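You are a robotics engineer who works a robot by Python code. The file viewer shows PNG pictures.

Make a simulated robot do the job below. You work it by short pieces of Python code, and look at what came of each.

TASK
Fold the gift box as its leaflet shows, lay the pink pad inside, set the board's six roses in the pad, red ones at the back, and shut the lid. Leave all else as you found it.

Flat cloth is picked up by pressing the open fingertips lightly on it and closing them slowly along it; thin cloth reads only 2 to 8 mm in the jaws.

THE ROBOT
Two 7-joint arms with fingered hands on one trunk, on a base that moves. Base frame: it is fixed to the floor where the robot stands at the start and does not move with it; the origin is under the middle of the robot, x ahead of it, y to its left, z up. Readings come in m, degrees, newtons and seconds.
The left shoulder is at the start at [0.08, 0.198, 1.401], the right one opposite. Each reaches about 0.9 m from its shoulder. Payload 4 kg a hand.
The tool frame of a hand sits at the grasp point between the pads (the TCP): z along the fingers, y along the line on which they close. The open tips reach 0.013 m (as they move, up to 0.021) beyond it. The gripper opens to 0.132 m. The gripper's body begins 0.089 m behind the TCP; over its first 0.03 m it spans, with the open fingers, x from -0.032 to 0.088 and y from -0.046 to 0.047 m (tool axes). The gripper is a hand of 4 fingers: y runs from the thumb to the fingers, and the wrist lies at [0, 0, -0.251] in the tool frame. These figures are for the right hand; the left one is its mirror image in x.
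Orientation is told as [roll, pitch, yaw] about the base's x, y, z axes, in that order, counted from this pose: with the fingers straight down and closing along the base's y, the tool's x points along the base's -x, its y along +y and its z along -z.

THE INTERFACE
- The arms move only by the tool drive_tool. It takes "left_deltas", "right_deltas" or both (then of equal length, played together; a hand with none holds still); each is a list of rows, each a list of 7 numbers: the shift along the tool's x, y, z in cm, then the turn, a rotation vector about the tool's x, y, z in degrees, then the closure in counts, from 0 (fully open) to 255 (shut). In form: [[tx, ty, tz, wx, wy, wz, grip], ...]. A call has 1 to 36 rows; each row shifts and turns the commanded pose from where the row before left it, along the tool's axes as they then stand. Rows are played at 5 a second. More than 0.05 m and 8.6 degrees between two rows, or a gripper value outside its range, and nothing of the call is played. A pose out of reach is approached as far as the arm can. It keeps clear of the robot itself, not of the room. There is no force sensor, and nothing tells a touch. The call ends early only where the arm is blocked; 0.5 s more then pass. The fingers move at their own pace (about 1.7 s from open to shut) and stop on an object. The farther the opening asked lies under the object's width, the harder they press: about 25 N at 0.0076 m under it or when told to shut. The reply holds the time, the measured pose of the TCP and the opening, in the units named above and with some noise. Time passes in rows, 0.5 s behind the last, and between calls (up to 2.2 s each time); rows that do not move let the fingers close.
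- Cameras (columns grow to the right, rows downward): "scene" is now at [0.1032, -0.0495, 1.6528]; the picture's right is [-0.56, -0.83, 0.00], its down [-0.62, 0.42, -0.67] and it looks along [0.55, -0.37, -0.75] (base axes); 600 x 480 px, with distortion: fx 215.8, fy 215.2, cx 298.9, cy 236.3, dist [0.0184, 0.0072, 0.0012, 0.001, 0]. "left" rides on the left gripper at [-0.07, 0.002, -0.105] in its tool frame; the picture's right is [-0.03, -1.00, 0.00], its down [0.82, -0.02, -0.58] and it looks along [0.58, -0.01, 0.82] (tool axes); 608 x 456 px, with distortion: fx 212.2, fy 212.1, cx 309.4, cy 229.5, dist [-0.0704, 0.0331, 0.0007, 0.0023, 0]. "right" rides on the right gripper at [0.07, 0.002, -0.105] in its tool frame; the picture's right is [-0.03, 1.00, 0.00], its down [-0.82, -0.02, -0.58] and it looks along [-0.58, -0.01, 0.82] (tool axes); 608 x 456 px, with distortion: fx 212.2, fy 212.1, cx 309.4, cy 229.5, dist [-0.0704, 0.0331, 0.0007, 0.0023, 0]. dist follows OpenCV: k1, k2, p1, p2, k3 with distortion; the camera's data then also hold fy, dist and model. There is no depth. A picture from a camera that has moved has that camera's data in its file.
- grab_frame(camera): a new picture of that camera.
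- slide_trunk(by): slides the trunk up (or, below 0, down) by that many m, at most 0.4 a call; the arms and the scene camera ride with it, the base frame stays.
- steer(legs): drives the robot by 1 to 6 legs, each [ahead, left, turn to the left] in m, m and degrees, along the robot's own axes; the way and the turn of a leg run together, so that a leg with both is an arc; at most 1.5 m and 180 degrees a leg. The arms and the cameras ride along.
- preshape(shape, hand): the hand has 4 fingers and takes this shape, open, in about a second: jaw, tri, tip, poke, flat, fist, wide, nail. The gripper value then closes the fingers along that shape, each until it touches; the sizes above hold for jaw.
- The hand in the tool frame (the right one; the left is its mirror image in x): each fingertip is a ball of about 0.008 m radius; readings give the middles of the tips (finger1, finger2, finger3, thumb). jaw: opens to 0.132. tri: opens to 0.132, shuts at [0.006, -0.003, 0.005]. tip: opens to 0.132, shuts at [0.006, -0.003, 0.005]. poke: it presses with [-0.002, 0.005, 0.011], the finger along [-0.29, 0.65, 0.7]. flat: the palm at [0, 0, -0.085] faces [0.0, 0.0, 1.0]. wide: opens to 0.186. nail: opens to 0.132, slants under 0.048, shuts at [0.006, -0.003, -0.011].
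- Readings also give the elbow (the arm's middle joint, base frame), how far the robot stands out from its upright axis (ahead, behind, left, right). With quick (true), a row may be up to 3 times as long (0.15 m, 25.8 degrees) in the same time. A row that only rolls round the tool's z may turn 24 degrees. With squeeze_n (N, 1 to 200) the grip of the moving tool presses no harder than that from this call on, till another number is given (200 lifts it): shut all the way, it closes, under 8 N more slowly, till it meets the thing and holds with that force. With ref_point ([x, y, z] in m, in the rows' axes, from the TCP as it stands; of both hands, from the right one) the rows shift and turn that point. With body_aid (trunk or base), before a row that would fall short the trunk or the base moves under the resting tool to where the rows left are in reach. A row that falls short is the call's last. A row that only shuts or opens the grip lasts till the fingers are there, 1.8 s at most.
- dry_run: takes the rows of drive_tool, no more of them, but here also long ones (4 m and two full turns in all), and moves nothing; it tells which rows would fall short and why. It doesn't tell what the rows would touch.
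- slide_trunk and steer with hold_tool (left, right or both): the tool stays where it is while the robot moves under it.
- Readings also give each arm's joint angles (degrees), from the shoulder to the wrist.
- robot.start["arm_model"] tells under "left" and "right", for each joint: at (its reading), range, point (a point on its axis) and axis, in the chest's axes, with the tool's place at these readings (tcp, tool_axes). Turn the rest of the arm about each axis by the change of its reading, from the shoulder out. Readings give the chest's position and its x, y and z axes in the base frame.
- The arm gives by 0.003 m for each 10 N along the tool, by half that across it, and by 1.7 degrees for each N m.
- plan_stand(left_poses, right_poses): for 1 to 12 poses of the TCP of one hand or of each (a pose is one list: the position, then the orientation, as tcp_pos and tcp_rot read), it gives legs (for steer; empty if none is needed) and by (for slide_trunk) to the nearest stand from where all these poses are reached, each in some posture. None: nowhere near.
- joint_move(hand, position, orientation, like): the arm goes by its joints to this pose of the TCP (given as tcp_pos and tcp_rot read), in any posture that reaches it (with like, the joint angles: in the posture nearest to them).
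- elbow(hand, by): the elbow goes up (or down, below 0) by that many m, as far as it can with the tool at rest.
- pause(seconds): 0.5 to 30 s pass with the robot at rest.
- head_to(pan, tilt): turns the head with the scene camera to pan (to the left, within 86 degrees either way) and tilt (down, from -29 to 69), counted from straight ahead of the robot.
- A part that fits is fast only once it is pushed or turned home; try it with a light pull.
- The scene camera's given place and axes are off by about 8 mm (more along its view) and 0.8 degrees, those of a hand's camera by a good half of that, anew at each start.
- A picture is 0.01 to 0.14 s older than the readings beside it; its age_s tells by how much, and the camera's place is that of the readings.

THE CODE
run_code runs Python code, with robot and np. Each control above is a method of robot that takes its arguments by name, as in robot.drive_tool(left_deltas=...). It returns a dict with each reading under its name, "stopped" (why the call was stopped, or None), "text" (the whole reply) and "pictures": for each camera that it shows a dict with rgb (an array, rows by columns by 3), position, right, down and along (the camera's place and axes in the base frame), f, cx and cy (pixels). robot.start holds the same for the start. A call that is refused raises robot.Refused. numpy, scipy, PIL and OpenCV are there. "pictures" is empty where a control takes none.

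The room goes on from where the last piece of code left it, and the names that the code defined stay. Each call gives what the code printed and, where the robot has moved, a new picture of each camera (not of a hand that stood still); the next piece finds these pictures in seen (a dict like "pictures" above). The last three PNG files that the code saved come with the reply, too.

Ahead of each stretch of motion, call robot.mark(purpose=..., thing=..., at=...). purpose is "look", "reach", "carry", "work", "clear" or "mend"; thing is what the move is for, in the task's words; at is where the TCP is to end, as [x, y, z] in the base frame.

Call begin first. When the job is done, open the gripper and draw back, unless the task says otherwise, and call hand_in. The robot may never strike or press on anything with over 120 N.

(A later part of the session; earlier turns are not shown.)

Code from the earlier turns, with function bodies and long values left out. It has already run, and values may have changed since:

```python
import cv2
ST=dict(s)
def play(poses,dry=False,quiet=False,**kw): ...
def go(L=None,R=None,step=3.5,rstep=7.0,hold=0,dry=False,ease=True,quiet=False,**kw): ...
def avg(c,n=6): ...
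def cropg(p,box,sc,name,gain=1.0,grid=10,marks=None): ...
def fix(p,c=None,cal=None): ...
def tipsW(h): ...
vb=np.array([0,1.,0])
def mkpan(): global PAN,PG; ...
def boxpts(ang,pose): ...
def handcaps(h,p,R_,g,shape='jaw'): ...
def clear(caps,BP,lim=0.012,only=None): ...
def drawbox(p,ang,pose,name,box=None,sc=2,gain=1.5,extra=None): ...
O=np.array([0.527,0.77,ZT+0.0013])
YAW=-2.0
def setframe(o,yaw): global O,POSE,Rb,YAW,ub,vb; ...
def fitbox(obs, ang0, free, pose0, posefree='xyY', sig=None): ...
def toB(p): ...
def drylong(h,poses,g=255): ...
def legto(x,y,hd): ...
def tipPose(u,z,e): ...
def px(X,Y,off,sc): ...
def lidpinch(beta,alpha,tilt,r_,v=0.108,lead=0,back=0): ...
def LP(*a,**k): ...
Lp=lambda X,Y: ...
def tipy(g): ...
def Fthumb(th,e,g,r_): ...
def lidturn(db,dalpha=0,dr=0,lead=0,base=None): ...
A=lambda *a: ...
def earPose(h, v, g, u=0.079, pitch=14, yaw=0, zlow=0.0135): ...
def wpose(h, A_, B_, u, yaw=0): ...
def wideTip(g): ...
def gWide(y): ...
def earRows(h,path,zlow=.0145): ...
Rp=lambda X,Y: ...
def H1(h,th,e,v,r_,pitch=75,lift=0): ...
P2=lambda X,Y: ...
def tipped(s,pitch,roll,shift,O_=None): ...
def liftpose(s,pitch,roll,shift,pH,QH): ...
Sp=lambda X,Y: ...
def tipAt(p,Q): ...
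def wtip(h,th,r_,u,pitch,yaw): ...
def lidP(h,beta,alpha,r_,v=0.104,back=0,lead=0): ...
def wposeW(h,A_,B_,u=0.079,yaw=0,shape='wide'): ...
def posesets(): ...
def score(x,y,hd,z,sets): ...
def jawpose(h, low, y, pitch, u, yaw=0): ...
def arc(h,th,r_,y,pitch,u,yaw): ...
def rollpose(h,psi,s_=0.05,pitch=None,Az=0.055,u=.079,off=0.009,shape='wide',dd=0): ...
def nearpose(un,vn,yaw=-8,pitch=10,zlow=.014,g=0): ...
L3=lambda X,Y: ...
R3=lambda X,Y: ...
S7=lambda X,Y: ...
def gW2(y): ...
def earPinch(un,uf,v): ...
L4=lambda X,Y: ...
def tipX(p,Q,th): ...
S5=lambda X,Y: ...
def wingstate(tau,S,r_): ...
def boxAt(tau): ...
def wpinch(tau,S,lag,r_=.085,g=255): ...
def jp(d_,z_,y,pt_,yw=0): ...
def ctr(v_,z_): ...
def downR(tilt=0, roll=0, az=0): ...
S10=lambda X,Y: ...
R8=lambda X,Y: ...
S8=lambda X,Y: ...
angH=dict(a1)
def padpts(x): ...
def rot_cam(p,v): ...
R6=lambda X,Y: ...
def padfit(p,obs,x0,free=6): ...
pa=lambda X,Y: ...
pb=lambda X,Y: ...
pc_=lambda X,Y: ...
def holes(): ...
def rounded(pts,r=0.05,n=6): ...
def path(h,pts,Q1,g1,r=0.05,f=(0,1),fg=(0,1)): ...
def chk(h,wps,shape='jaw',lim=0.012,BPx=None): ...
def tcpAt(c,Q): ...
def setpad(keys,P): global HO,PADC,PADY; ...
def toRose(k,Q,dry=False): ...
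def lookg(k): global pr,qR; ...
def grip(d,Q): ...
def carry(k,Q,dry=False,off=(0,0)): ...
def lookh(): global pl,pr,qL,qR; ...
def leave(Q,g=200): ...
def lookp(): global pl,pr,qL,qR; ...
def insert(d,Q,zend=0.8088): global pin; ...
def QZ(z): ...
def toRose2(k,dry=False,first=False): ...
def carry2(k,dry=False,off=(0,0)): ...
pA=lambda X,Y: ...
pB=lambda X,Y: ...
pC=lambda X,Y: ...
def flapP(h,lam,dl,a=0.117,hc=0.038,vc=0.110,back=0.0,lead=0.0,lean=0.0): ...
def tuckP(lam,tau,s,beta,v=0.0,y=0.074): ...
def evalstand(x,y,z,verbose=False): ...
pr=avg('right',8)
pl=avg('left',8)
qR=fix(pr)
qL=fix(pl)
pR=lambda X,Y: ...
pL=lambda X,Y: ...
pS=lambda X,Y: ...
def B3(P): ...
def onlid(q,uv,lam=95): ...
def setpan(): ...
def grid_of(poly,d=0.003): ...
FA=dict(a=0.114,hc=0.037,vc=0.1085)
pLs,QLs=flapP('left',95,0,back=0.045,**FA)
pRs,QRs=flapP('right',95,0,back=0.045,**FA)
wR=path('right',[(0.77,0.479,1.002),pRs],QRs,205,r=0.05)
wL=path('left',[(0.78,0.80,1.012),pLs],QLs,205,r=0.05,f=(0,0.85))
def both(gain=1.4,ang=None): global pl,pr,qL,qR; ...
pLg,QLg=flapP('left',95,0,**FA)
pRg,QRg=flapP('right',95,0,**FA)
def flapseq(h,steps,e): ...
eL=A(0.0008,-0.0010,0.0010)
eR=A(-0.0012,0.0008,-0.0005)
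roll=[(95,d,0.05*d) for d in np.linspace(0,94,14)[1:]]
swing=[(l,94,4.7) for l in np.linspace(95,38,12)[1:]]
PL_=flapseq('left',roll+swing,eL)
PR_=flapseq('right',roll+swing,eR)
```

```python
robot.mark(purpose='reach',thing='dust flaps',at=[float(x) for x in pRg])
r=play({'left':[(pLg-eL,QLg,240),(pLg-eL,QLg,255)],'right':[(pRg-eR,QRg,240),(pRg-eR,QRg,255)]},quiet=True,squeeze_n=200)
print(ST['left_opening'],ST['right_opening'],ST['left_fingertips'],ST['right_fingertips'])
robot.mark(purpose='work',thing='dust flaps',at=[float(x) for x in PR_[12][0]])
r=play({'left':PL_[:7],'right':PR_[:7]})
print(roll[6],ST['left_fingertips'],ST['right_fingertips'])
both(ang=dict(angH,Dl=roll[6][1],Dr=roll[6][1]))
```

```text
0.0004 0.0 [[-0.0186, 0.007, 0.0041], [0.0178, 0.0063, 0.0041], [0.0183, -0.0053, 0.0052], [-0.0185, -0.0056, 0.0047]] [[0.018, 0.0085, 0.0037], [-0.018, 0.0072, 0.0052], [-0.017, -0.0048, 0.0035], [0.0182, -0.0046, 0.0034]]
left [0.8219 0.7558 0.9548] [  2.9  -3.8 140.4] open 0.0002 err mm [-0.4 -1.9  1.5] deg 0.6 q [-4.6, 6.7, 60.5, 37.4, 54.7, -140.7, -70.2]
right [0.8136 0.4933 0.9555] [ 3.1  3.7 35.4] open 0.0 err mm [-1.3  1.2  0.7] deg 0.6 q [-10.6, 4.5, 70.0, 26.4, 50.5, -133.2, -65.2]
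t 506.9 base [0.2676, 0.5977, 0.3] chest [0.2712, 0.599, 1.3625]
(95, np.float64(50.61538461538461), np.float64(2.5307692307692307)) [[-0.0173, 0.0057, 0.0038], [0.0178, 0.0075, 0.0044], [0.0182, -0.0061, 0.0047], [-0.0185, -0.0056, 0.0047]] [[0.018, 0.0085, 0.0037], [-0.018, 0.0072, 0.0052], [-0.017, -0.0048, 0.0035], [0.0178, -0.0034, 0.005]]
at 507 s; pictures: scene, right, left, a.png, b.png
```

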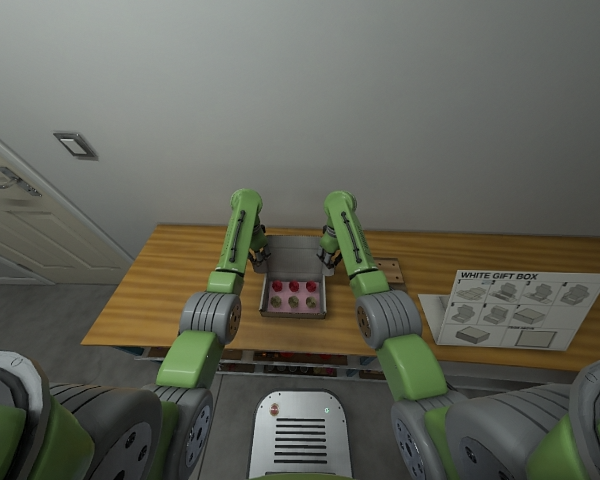

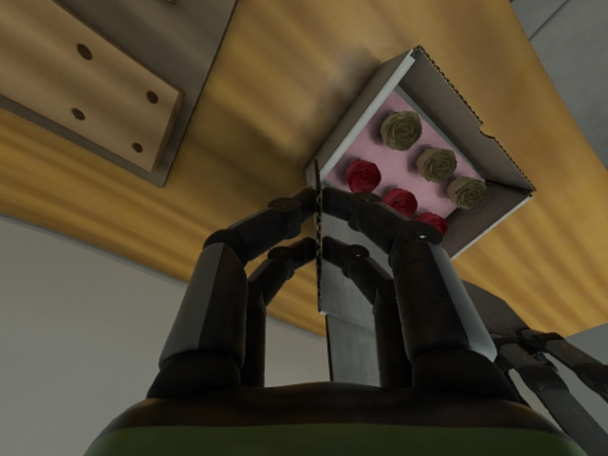

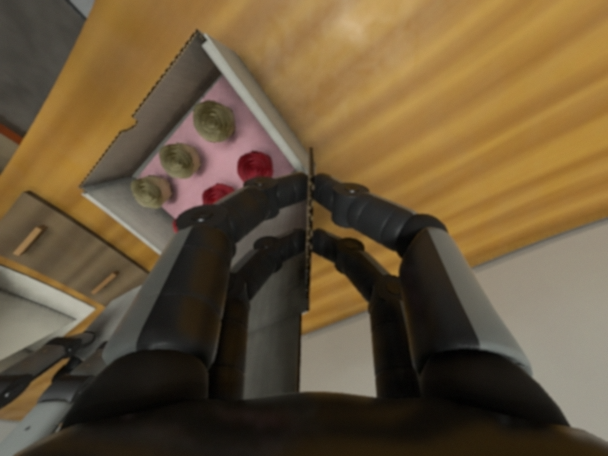

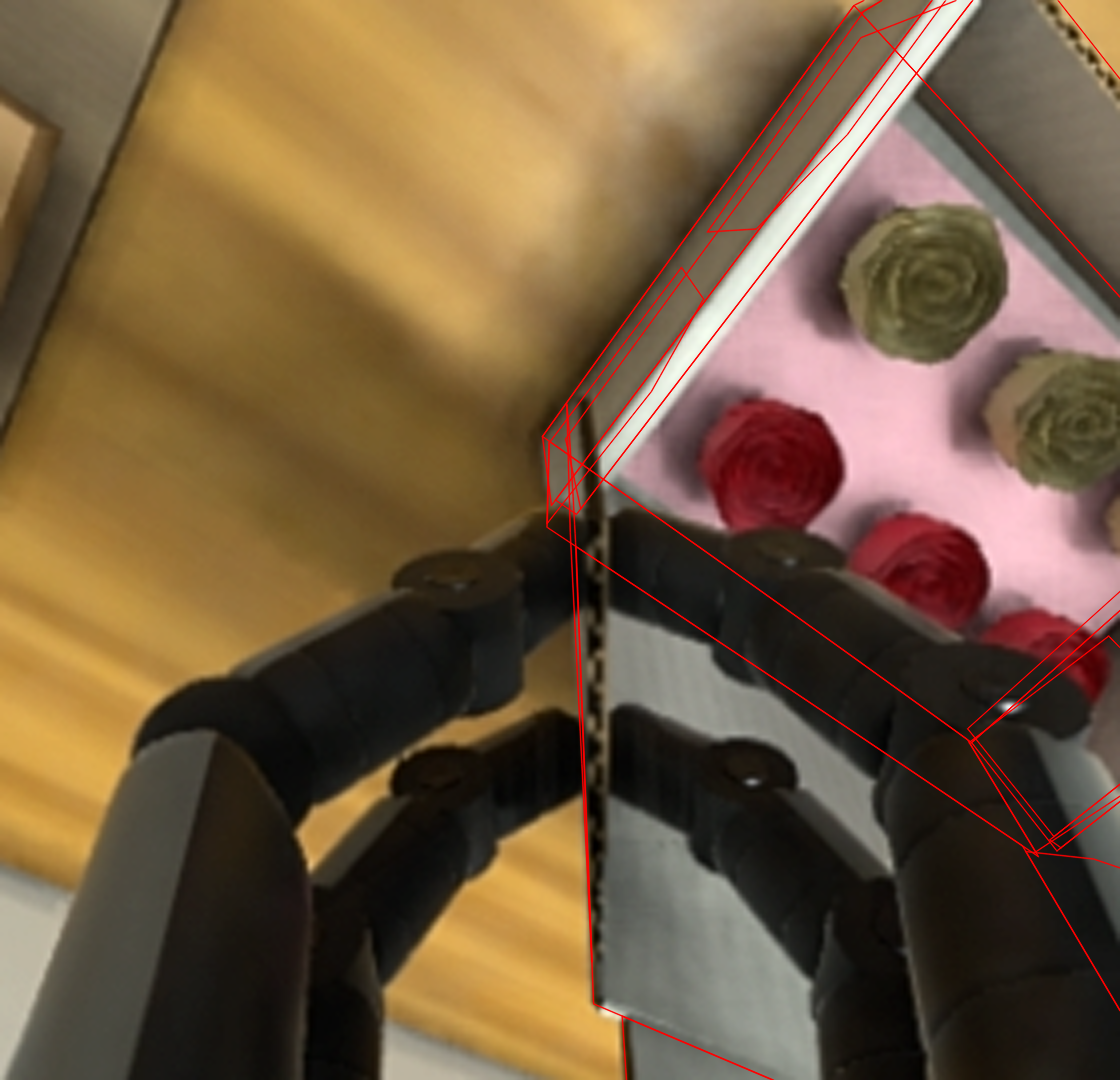

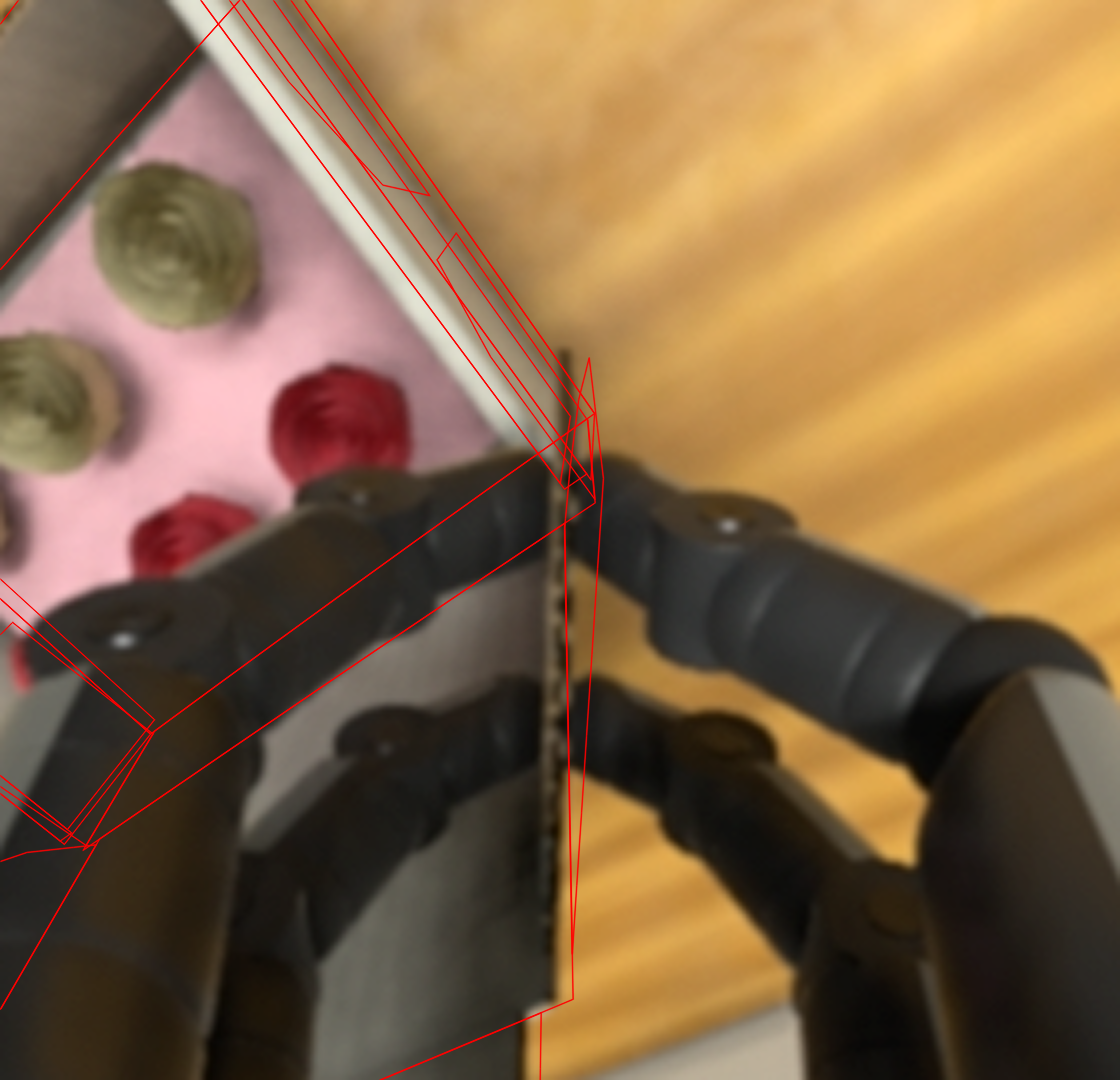

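```python
eL=A(0.0,-0.0005,0.0010); eR=A(-0.0012,0.0003,0.0)
st=[(95,58,2.2),(95,66,2),(94.5,74,2),(93.5,81.5,2),(91.5,88,2),(88,92.5,2),(83,94,2),(77.5,94,2),(72.5,94,2),(69,94,2)]
robot.mark(purpose='work',thing='dust flaps',at=[float(x) for x in flapP('right',69,94,**FA)[0]])
r=play({'left':flapseq('left',st,eL),'right':flapseq('right',st,eR)})
print(ST['left_fingertips'],ST['right_fingertips'])
def both(gain=1.4,ang=None,box=(170,0,450,330),sc=3):
    global pr,pl,qR,qL
    pr=avg('right',6); pl=avg('left',6); qR=fix(pr); qL=fix(pl)
    drawbox(pr,ang or angH,POSE,'a.png',box,sc,gain*1.2); drawbox(pl,ang or angH,POSE,'b.png',box,sc,gain)
both(ang=dict(angH,L=26,Dl=95,Dr=95))
```

```text
left [0.7631 0.7322 0.9315] [   2.3   20.8 -175.5] open 0.0002 err mm [-0.1 -1.1  1.3] deg 0.1 q [-10.6, -35.3, 69.9, 73.7, 30.5, -106.2, -42.1]
right [0.756  0.52   0.9319] [  2.8 -20.9  -8.9] open 0.0 err mm [-0.9 -0.8  0.7] deg 0.5 q [-21.2, -40.0, 83.7, 59.2, 23.0, -100.4, -29.9]
t 509.4 base [0.2676, 0.5977, 0.3] chest [0.2701, 0.5986, 1.3609]
[[-0.0173, 0.0057, 0.0038], [0.0186, 0.0055, 0.0034], [0.0182, -0.0061, 0.0047], [-0.0185, -0.0056, 0.0047]] [[0.018, 0.0085, 0.0037], [-0.018, 0.0072, 0.0052], [-0.017, -0.0048, 0.0035], [0.0179, -0.0034, 0.0039]]
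at 509 s; pictures: scene, right, left, a.png, b.png
```

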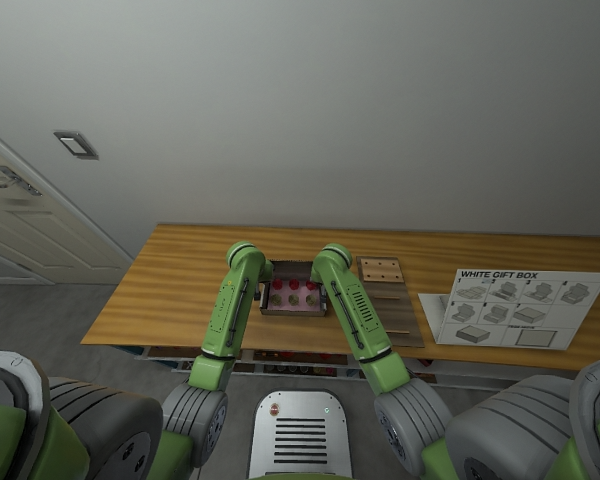

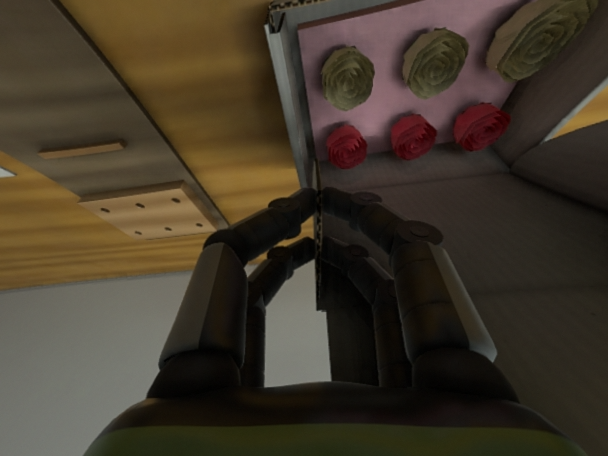

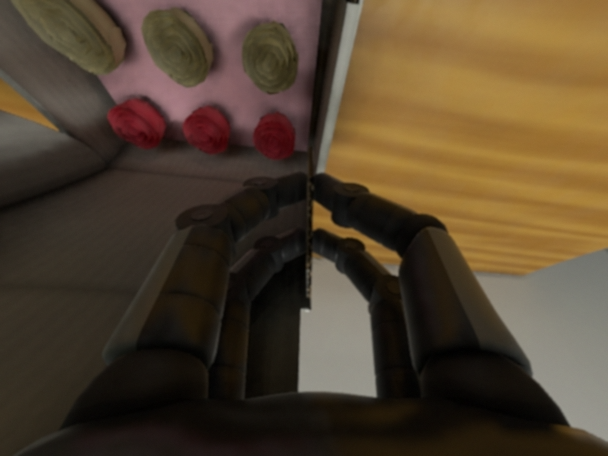

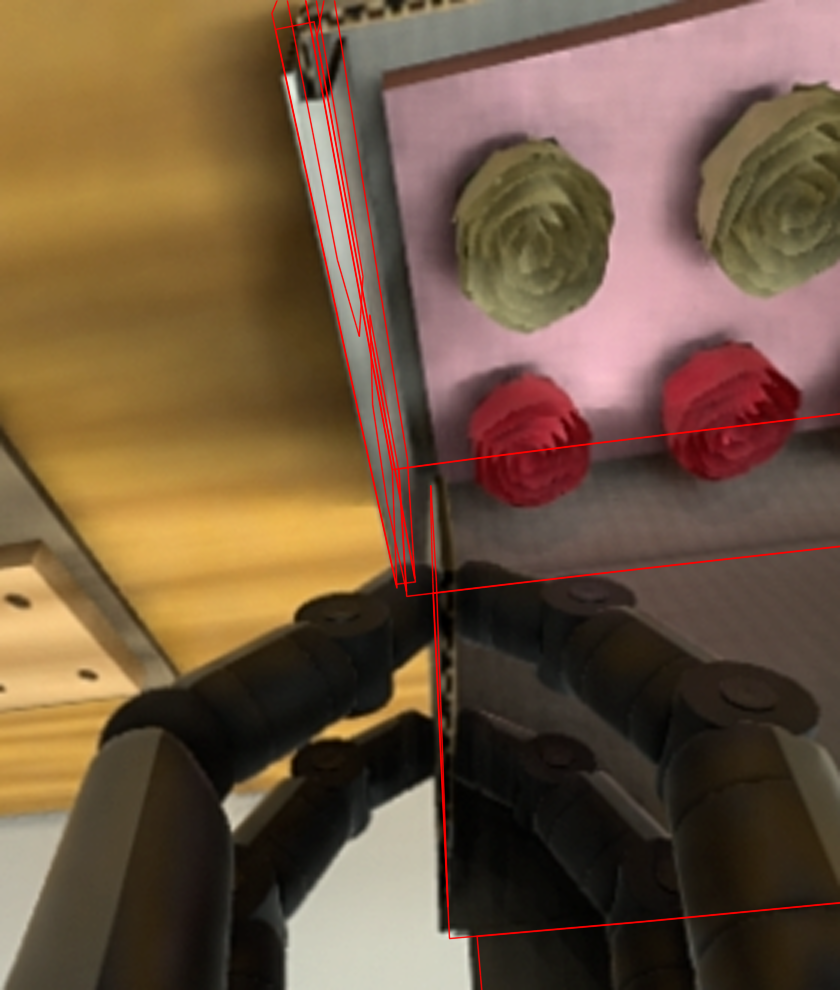

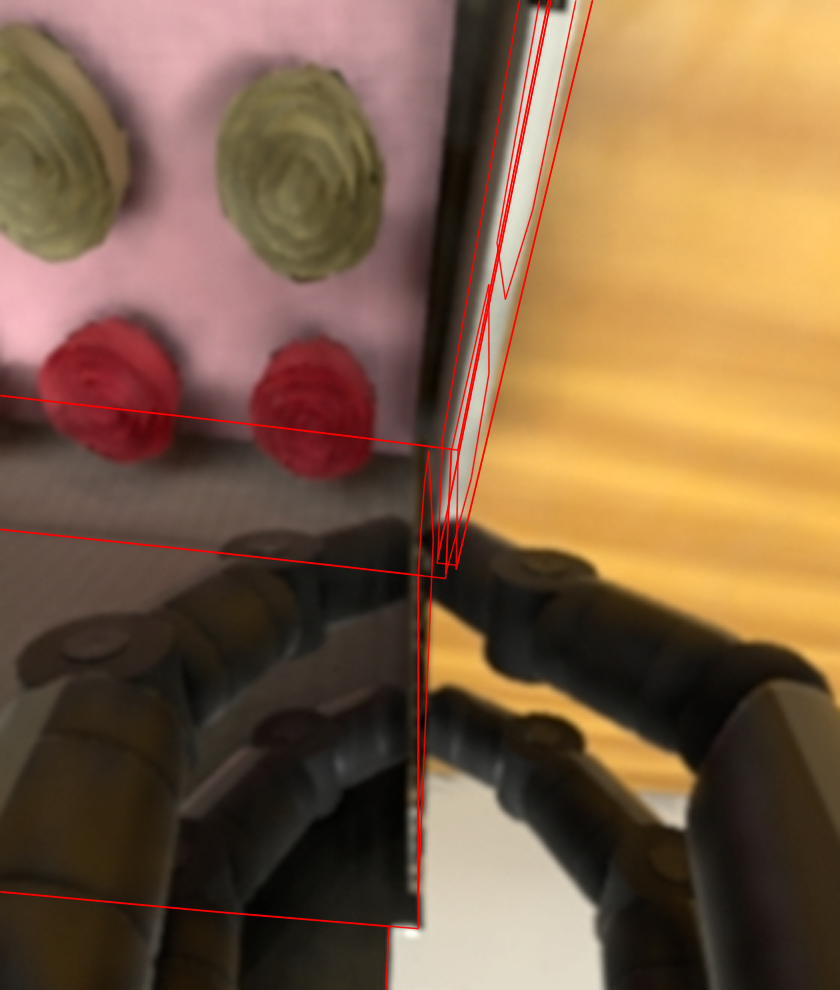

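```python
st=[(l,93.5,2) for l in(66,61.5,56.5,51.5,46.5,42,38.5,36,35)]
PL_=flapseq('left',st,eL); PR_=flapseq('right',st,eR)
bk=[[(flapP(h,35,93.5,lead=2,back=b,**FA)[0],flapP(h,35,93.5,lead=2,**FA)[1],225) for b in(0.02,0.04,0.06)] for h in('left','right')]
r=play({'left':PL_+bk[0],'right':PR_+bk[1]},dry=True)
robot.mark(purpose='work',thing='lid',at=[float(x) for x in PR_[-1][0]])
r=play({'left':PL_,'right':PR_})
print(ST['left_fingertips'],ST['right_fingertips'],ST['left_elbow'],ST['right_elbow'])
pr=avg('right',6); pl=avg('left',6); ps=avg('scene',6); qR=fix(pr); qL=fix(pl); qS=fix(ps)
cropg(pr,(150,40,608,400),2.5,'a.png',2.4,20); cropg(pl,(0,40,458,400),2.5,'b.png',2.0,20); cropg(ps,(240,250,350,330),9,'c.png',1.4,10)
```

```text
every row is in reach
left fingertips at the last pose, as now bent (base frame): [[0.665, 0.729, 0.889], [0.685, 0.732, 0.919], [0.685, 0.744, 0.918], [0.665, 0.741, 0.888]]
right fingertips at the last pose, as now bent (base frame): [[0.658, 0.534, 0.889], [0.679, 0.529, 0.918], [0.677, 0.517, 0.918], [0.657, 0.523, 0.888]]
left [0.7213 0.7342 0.8718] [   8.1   55.1 -172.3] open 0.0002 err mm [-0.4 -0.9  1.5] deg 0.5 q [-17.9, -50.7, 39.7, 95.1, -15.3, -37.5, -44.2]
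right [0.7145 0.5226 0.873 ] [  8.3 -55.  -11.9] open 0.0 err mm [-0.8  0.6  1.7] deg 0.5 q [-38.8, -53.7, 55.8, 80.0, -34.1, -53.3, -6.2]
t 511.5 base [0.2676, 0.5977, 0.3] chest [0.2684, 0.5972, 1.3595]
[[-0.0173, 0.0057, 0.0038], [0.0186, 0.0055, 0.0034], [0.0182, -0.0061, 0.0047], [-0.0185, -0.0056, 0.0047]] [[0.018, 0.0085, 0.0037], [-0.018, 0.0072, 0.0052], [-0.017, -0.0048, 0.0035], [0.0179, -0.0034, 0.0039]] [0.2279, 0.8367, 1.0814] [0.275, 0.3408, 1.0931]
at 511 s; pictures: scene, right, left, a.png, b.png, c.png
```

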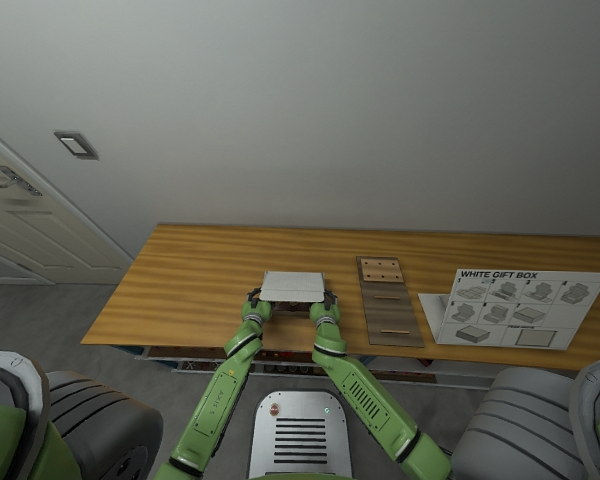

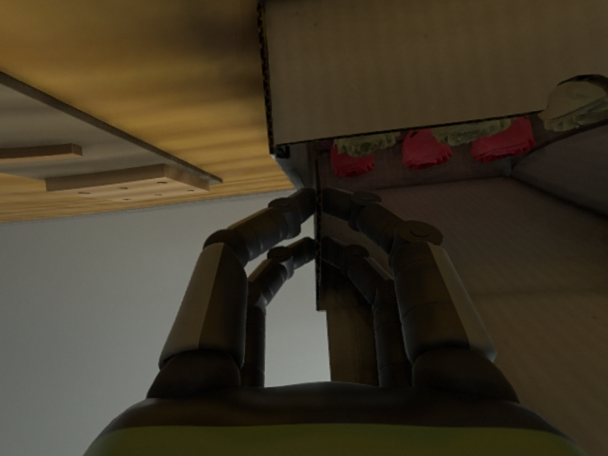

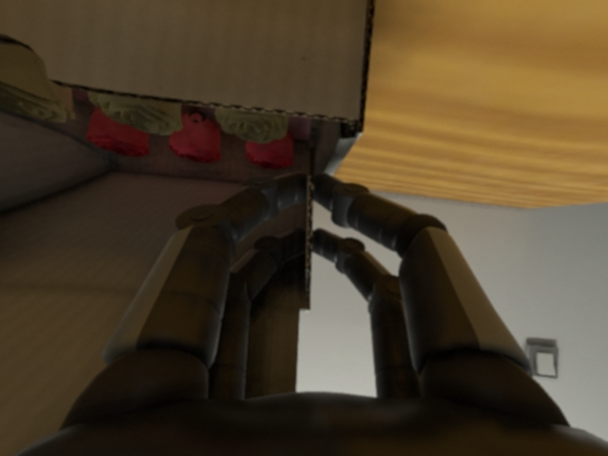

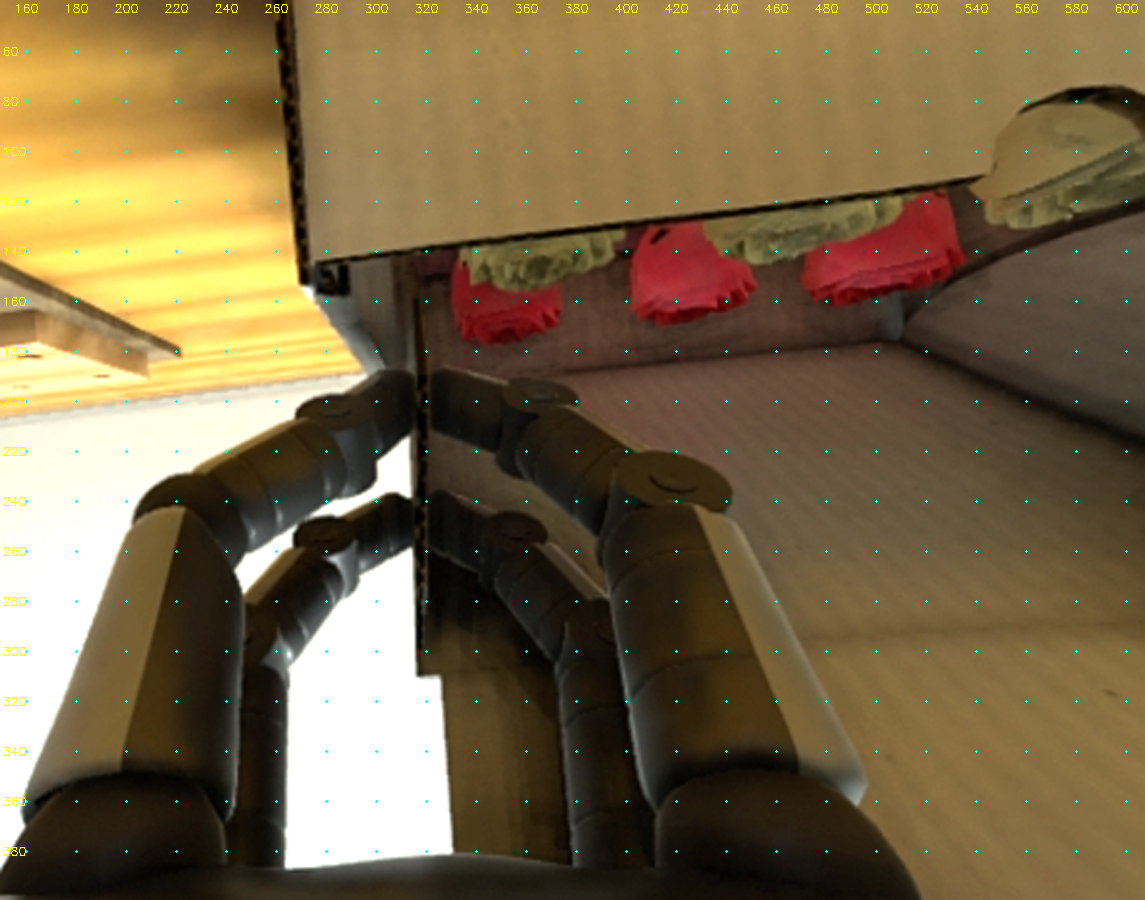

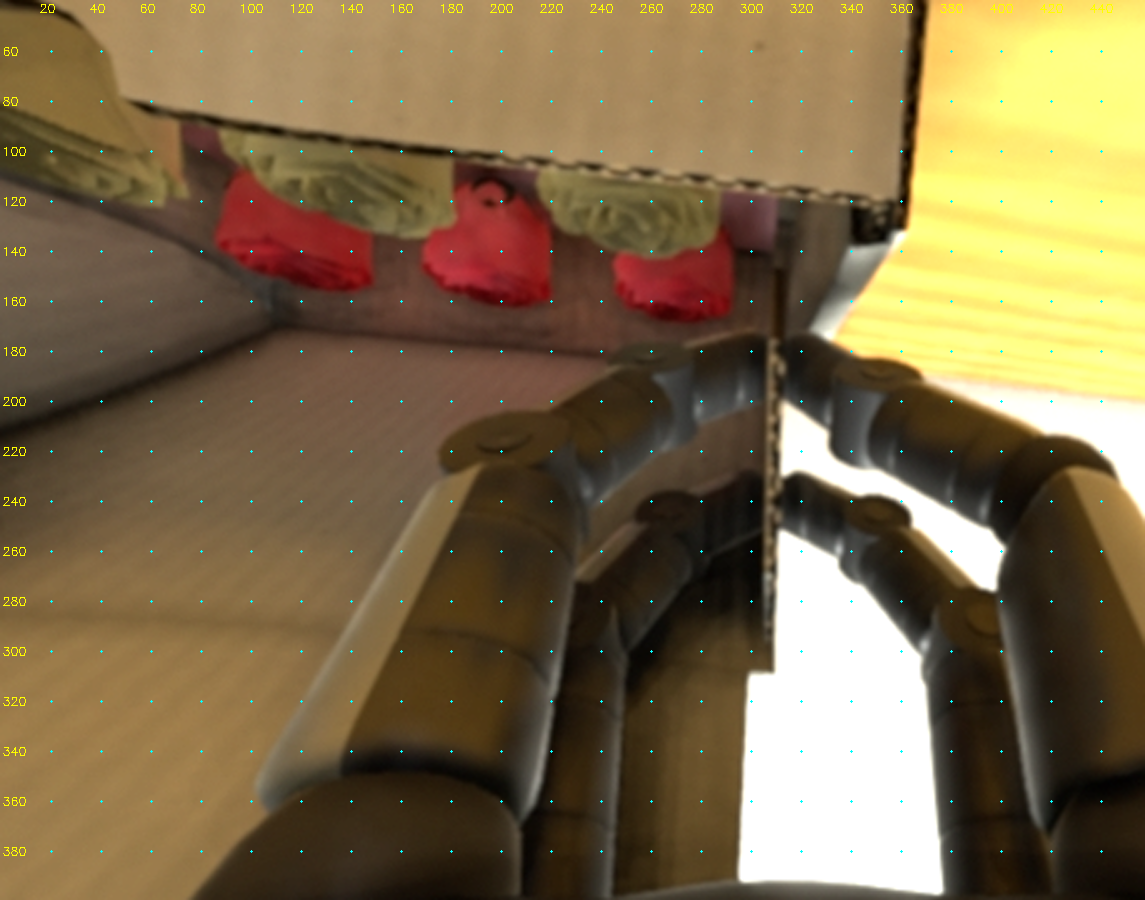

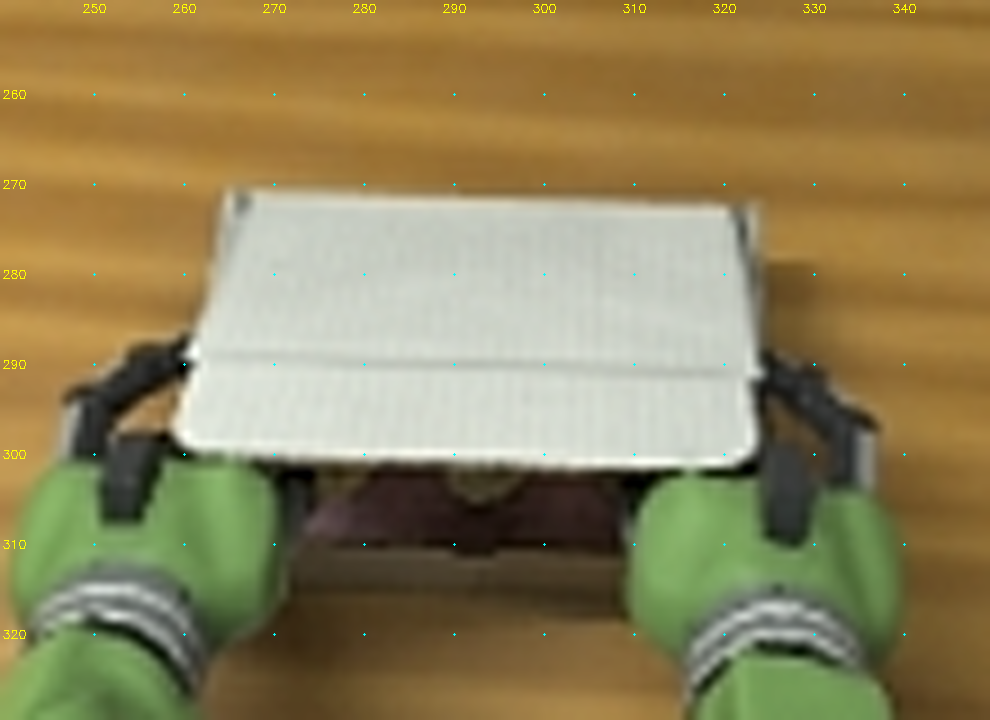

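```python
def relp(h,e,back,out,g):
    p,Q=flapP(h,35,93.5,lead=2,back=back,**FA); return (p-e+(1 if h=='left' else -1)*out*vb,Q,g)
stp=[(0,0.001,240),(0,0.003,226),(0,0.004,218),(0.002,0.004,218),(0.012,0.004,218),(0.027,0.004,218),(0.042,0.006,218)]
robot.mark(purpose='clear',thing='dust flaps',at=[float(x) for x in relp('right',eR,0.06,0.08,218)[0]])
r=play({'left':[relp('left',eL,*s) for s in stp],'right':[relp('right',eR,*s) for s in stp]})
pr=avg('right',6); pl=avg('left',6); ps=avg('scene',6); qR=fix(pr); qL=fix(pl); qS=fix(ps)
cropg(pr,(150,40,608,400),2.5,'a.png',2.4,20); cropg(pl,(0,40,458,400),2.5,'b.png',2.0,20); cropg(ps,(240,250,350,330),9,'c.png',1.4,10)
```

```text
left [0.687  0.7421 0.8958] [   7.9   54.8 -172.5] open 0.028 err mm [-0.5 -0.2  1.4] deg 0.2 q [-19.2, -58.8, 40.6, 103.1, -15.8, -39.2, -42.3]
right [0.6805 0.5177 0.8934] [  8.3 -54.7 -11.8] open 0.0263 err mm [-0.2  0.5 -2. ] deg 0.4 q [-44.6, -61.3, 57.2, 87.5, -33.8, -59.7, -0.6]
t 513.8 base [0.2676, 0.5977, 0.3] chest [0.2683, 0.5971, 1.3595]
at 514 s; pictures: scene, right, left, a.png, b.png, c.png
```

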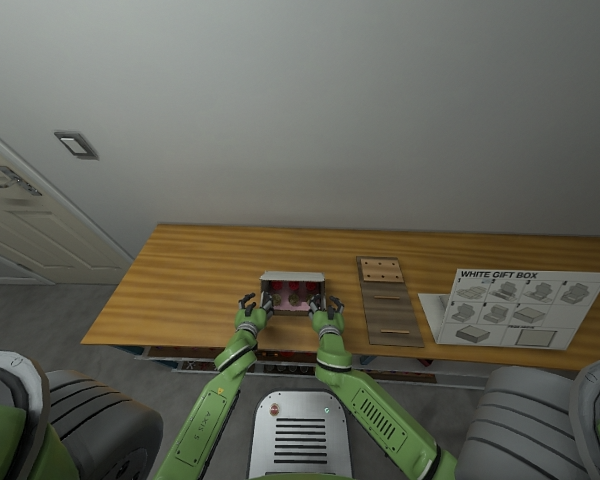

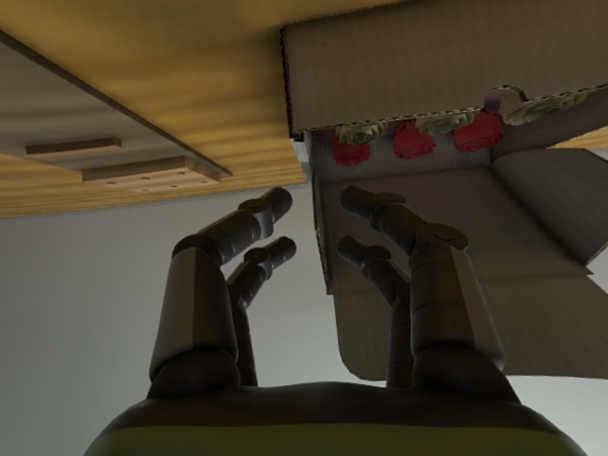

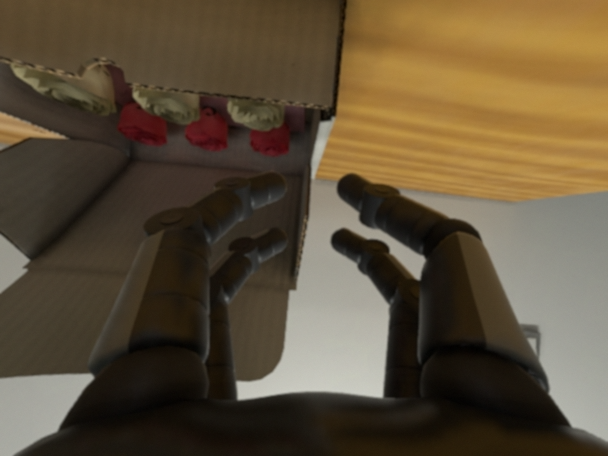

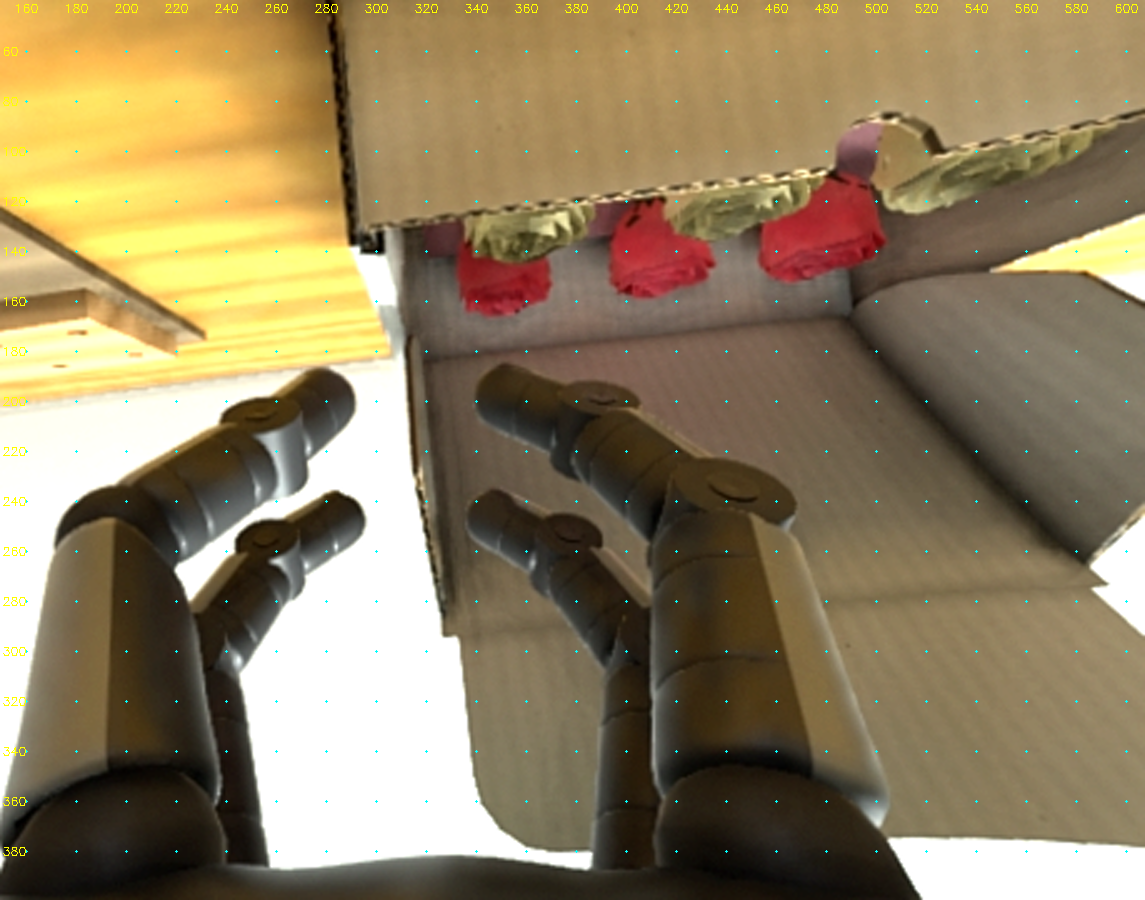

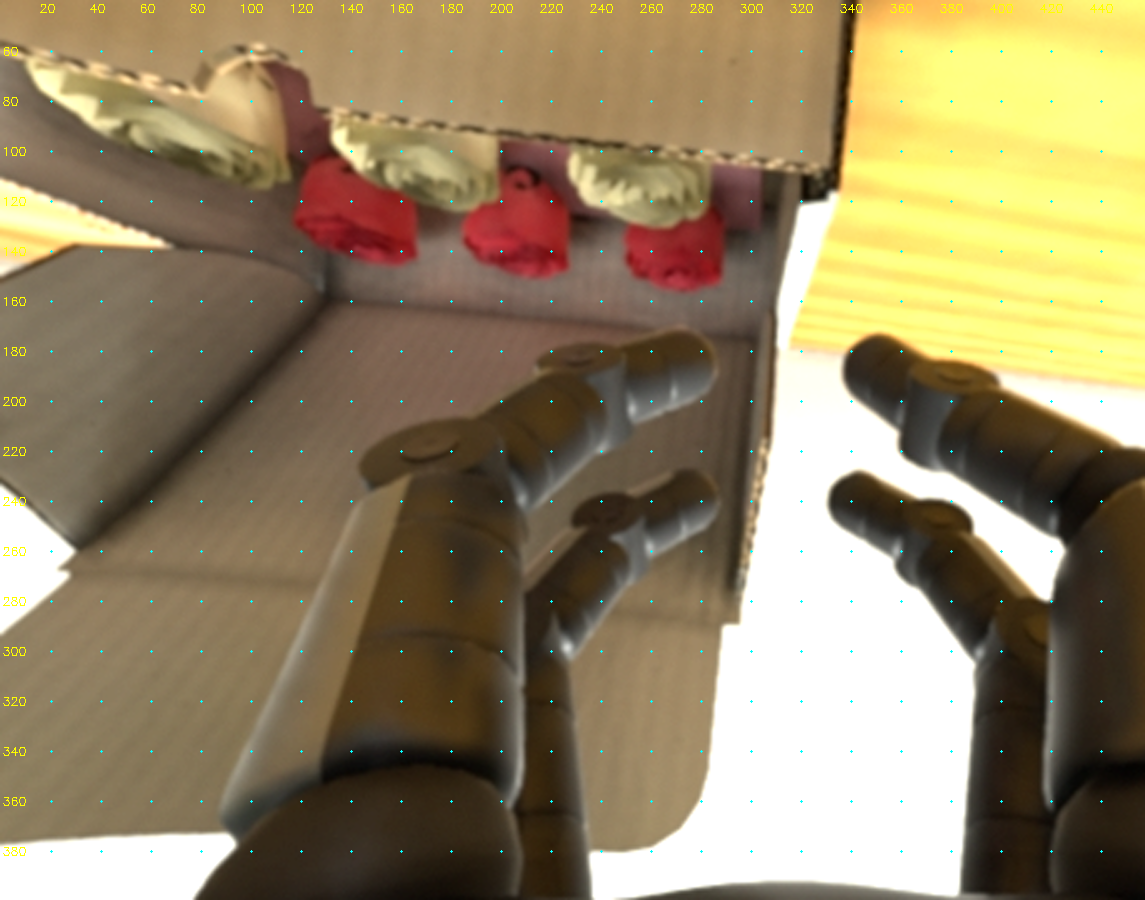

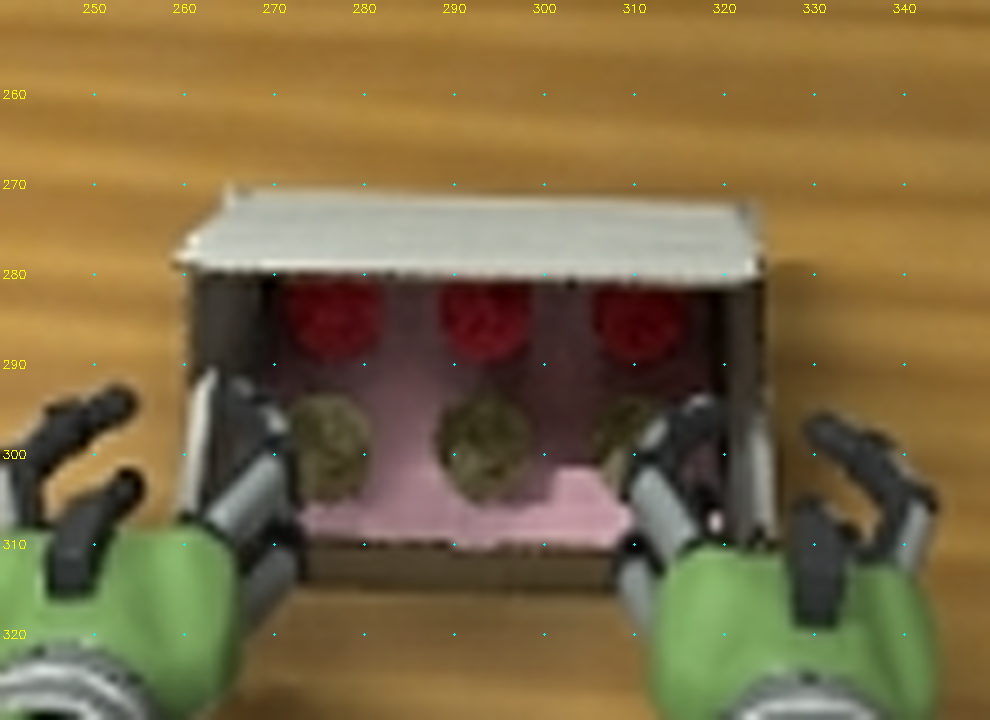

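```python
pR=lambda X,Y:px(X,Y,(150,40),2.5); pL=lambda X,Y:px(X,Y,(0,40),2.5); pS=lambda X,Y:px(X,Y,(240,250),9)
obs=[(pr,'L',(0.3825,0.1085),pR(1108,585)),(pr,'L',(0.3825,-0.1085),pR(445,635)),(pl,'L',(0.3825,-0.1085),pL(60,571)),(pl,'L',(0.3825,0.1085),pL(738,622)),
 (pr,'Dl',(0.2965,0.1715),pR(1085,272)),(pl,'Dr',(0.2965,-0.1715),pL(78,246)),(pr,'L',(0.2305,0.1085),pR(852,318)),(pl,'L',(0.2305,-0.1085),pL(328,303)),
 (pr,'F',(-0.072,-0.117),pR(354,228)),(pl,'F',(-0.072,0.117),pL(832,168)),(pr,'F',(-0.072,0.0),pR(888,160)),(pl,'F',(-0.072,0),pL(255,104)),
 (ps,'T',(0.449,0.09),pS(195,268)),(ps,'T',(0.449,-0.09),pS(738,284)),(ps,'B',(0.2305,0.117),pS(228,190)),(ps,'B',(0.2305,-0.117),pS(758,204))]
psn,an,Tn=fitbox(obs,dict(angH,B=89,L=35,Dl=85,Dr=85),['F','B','L','Dl','Dr','T'],(O[0]+0.006,O[1],O[2],YAW,0,0),posefree='xyY')
drawbox(pr,an,Tn,'a.png',(260,100,608,400),3,2.2); drawbox(pl,an,Tn,'b.png',(0,80,350,400),3,2.0)
print('lambda',180-an['B']-an['L'])
```

```text
pose [ 0.6757  0.6289  0.7611 -1.0058  0.      0.    ] {'F': 89.3, 'B': 90.3, 'L': 36.6, 'Dl': 84.1, 'Dr': 84.2, 'T': 0.1} res [2.  1.5 1.3 1.3 0.6 4.2 3.4 4.9 3.4 6.1 5.4 8.4 0.7 0.8 0.5 0.7]
lambda 53.10685536674838
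at 514 s; pictures: a.png, b.png
```

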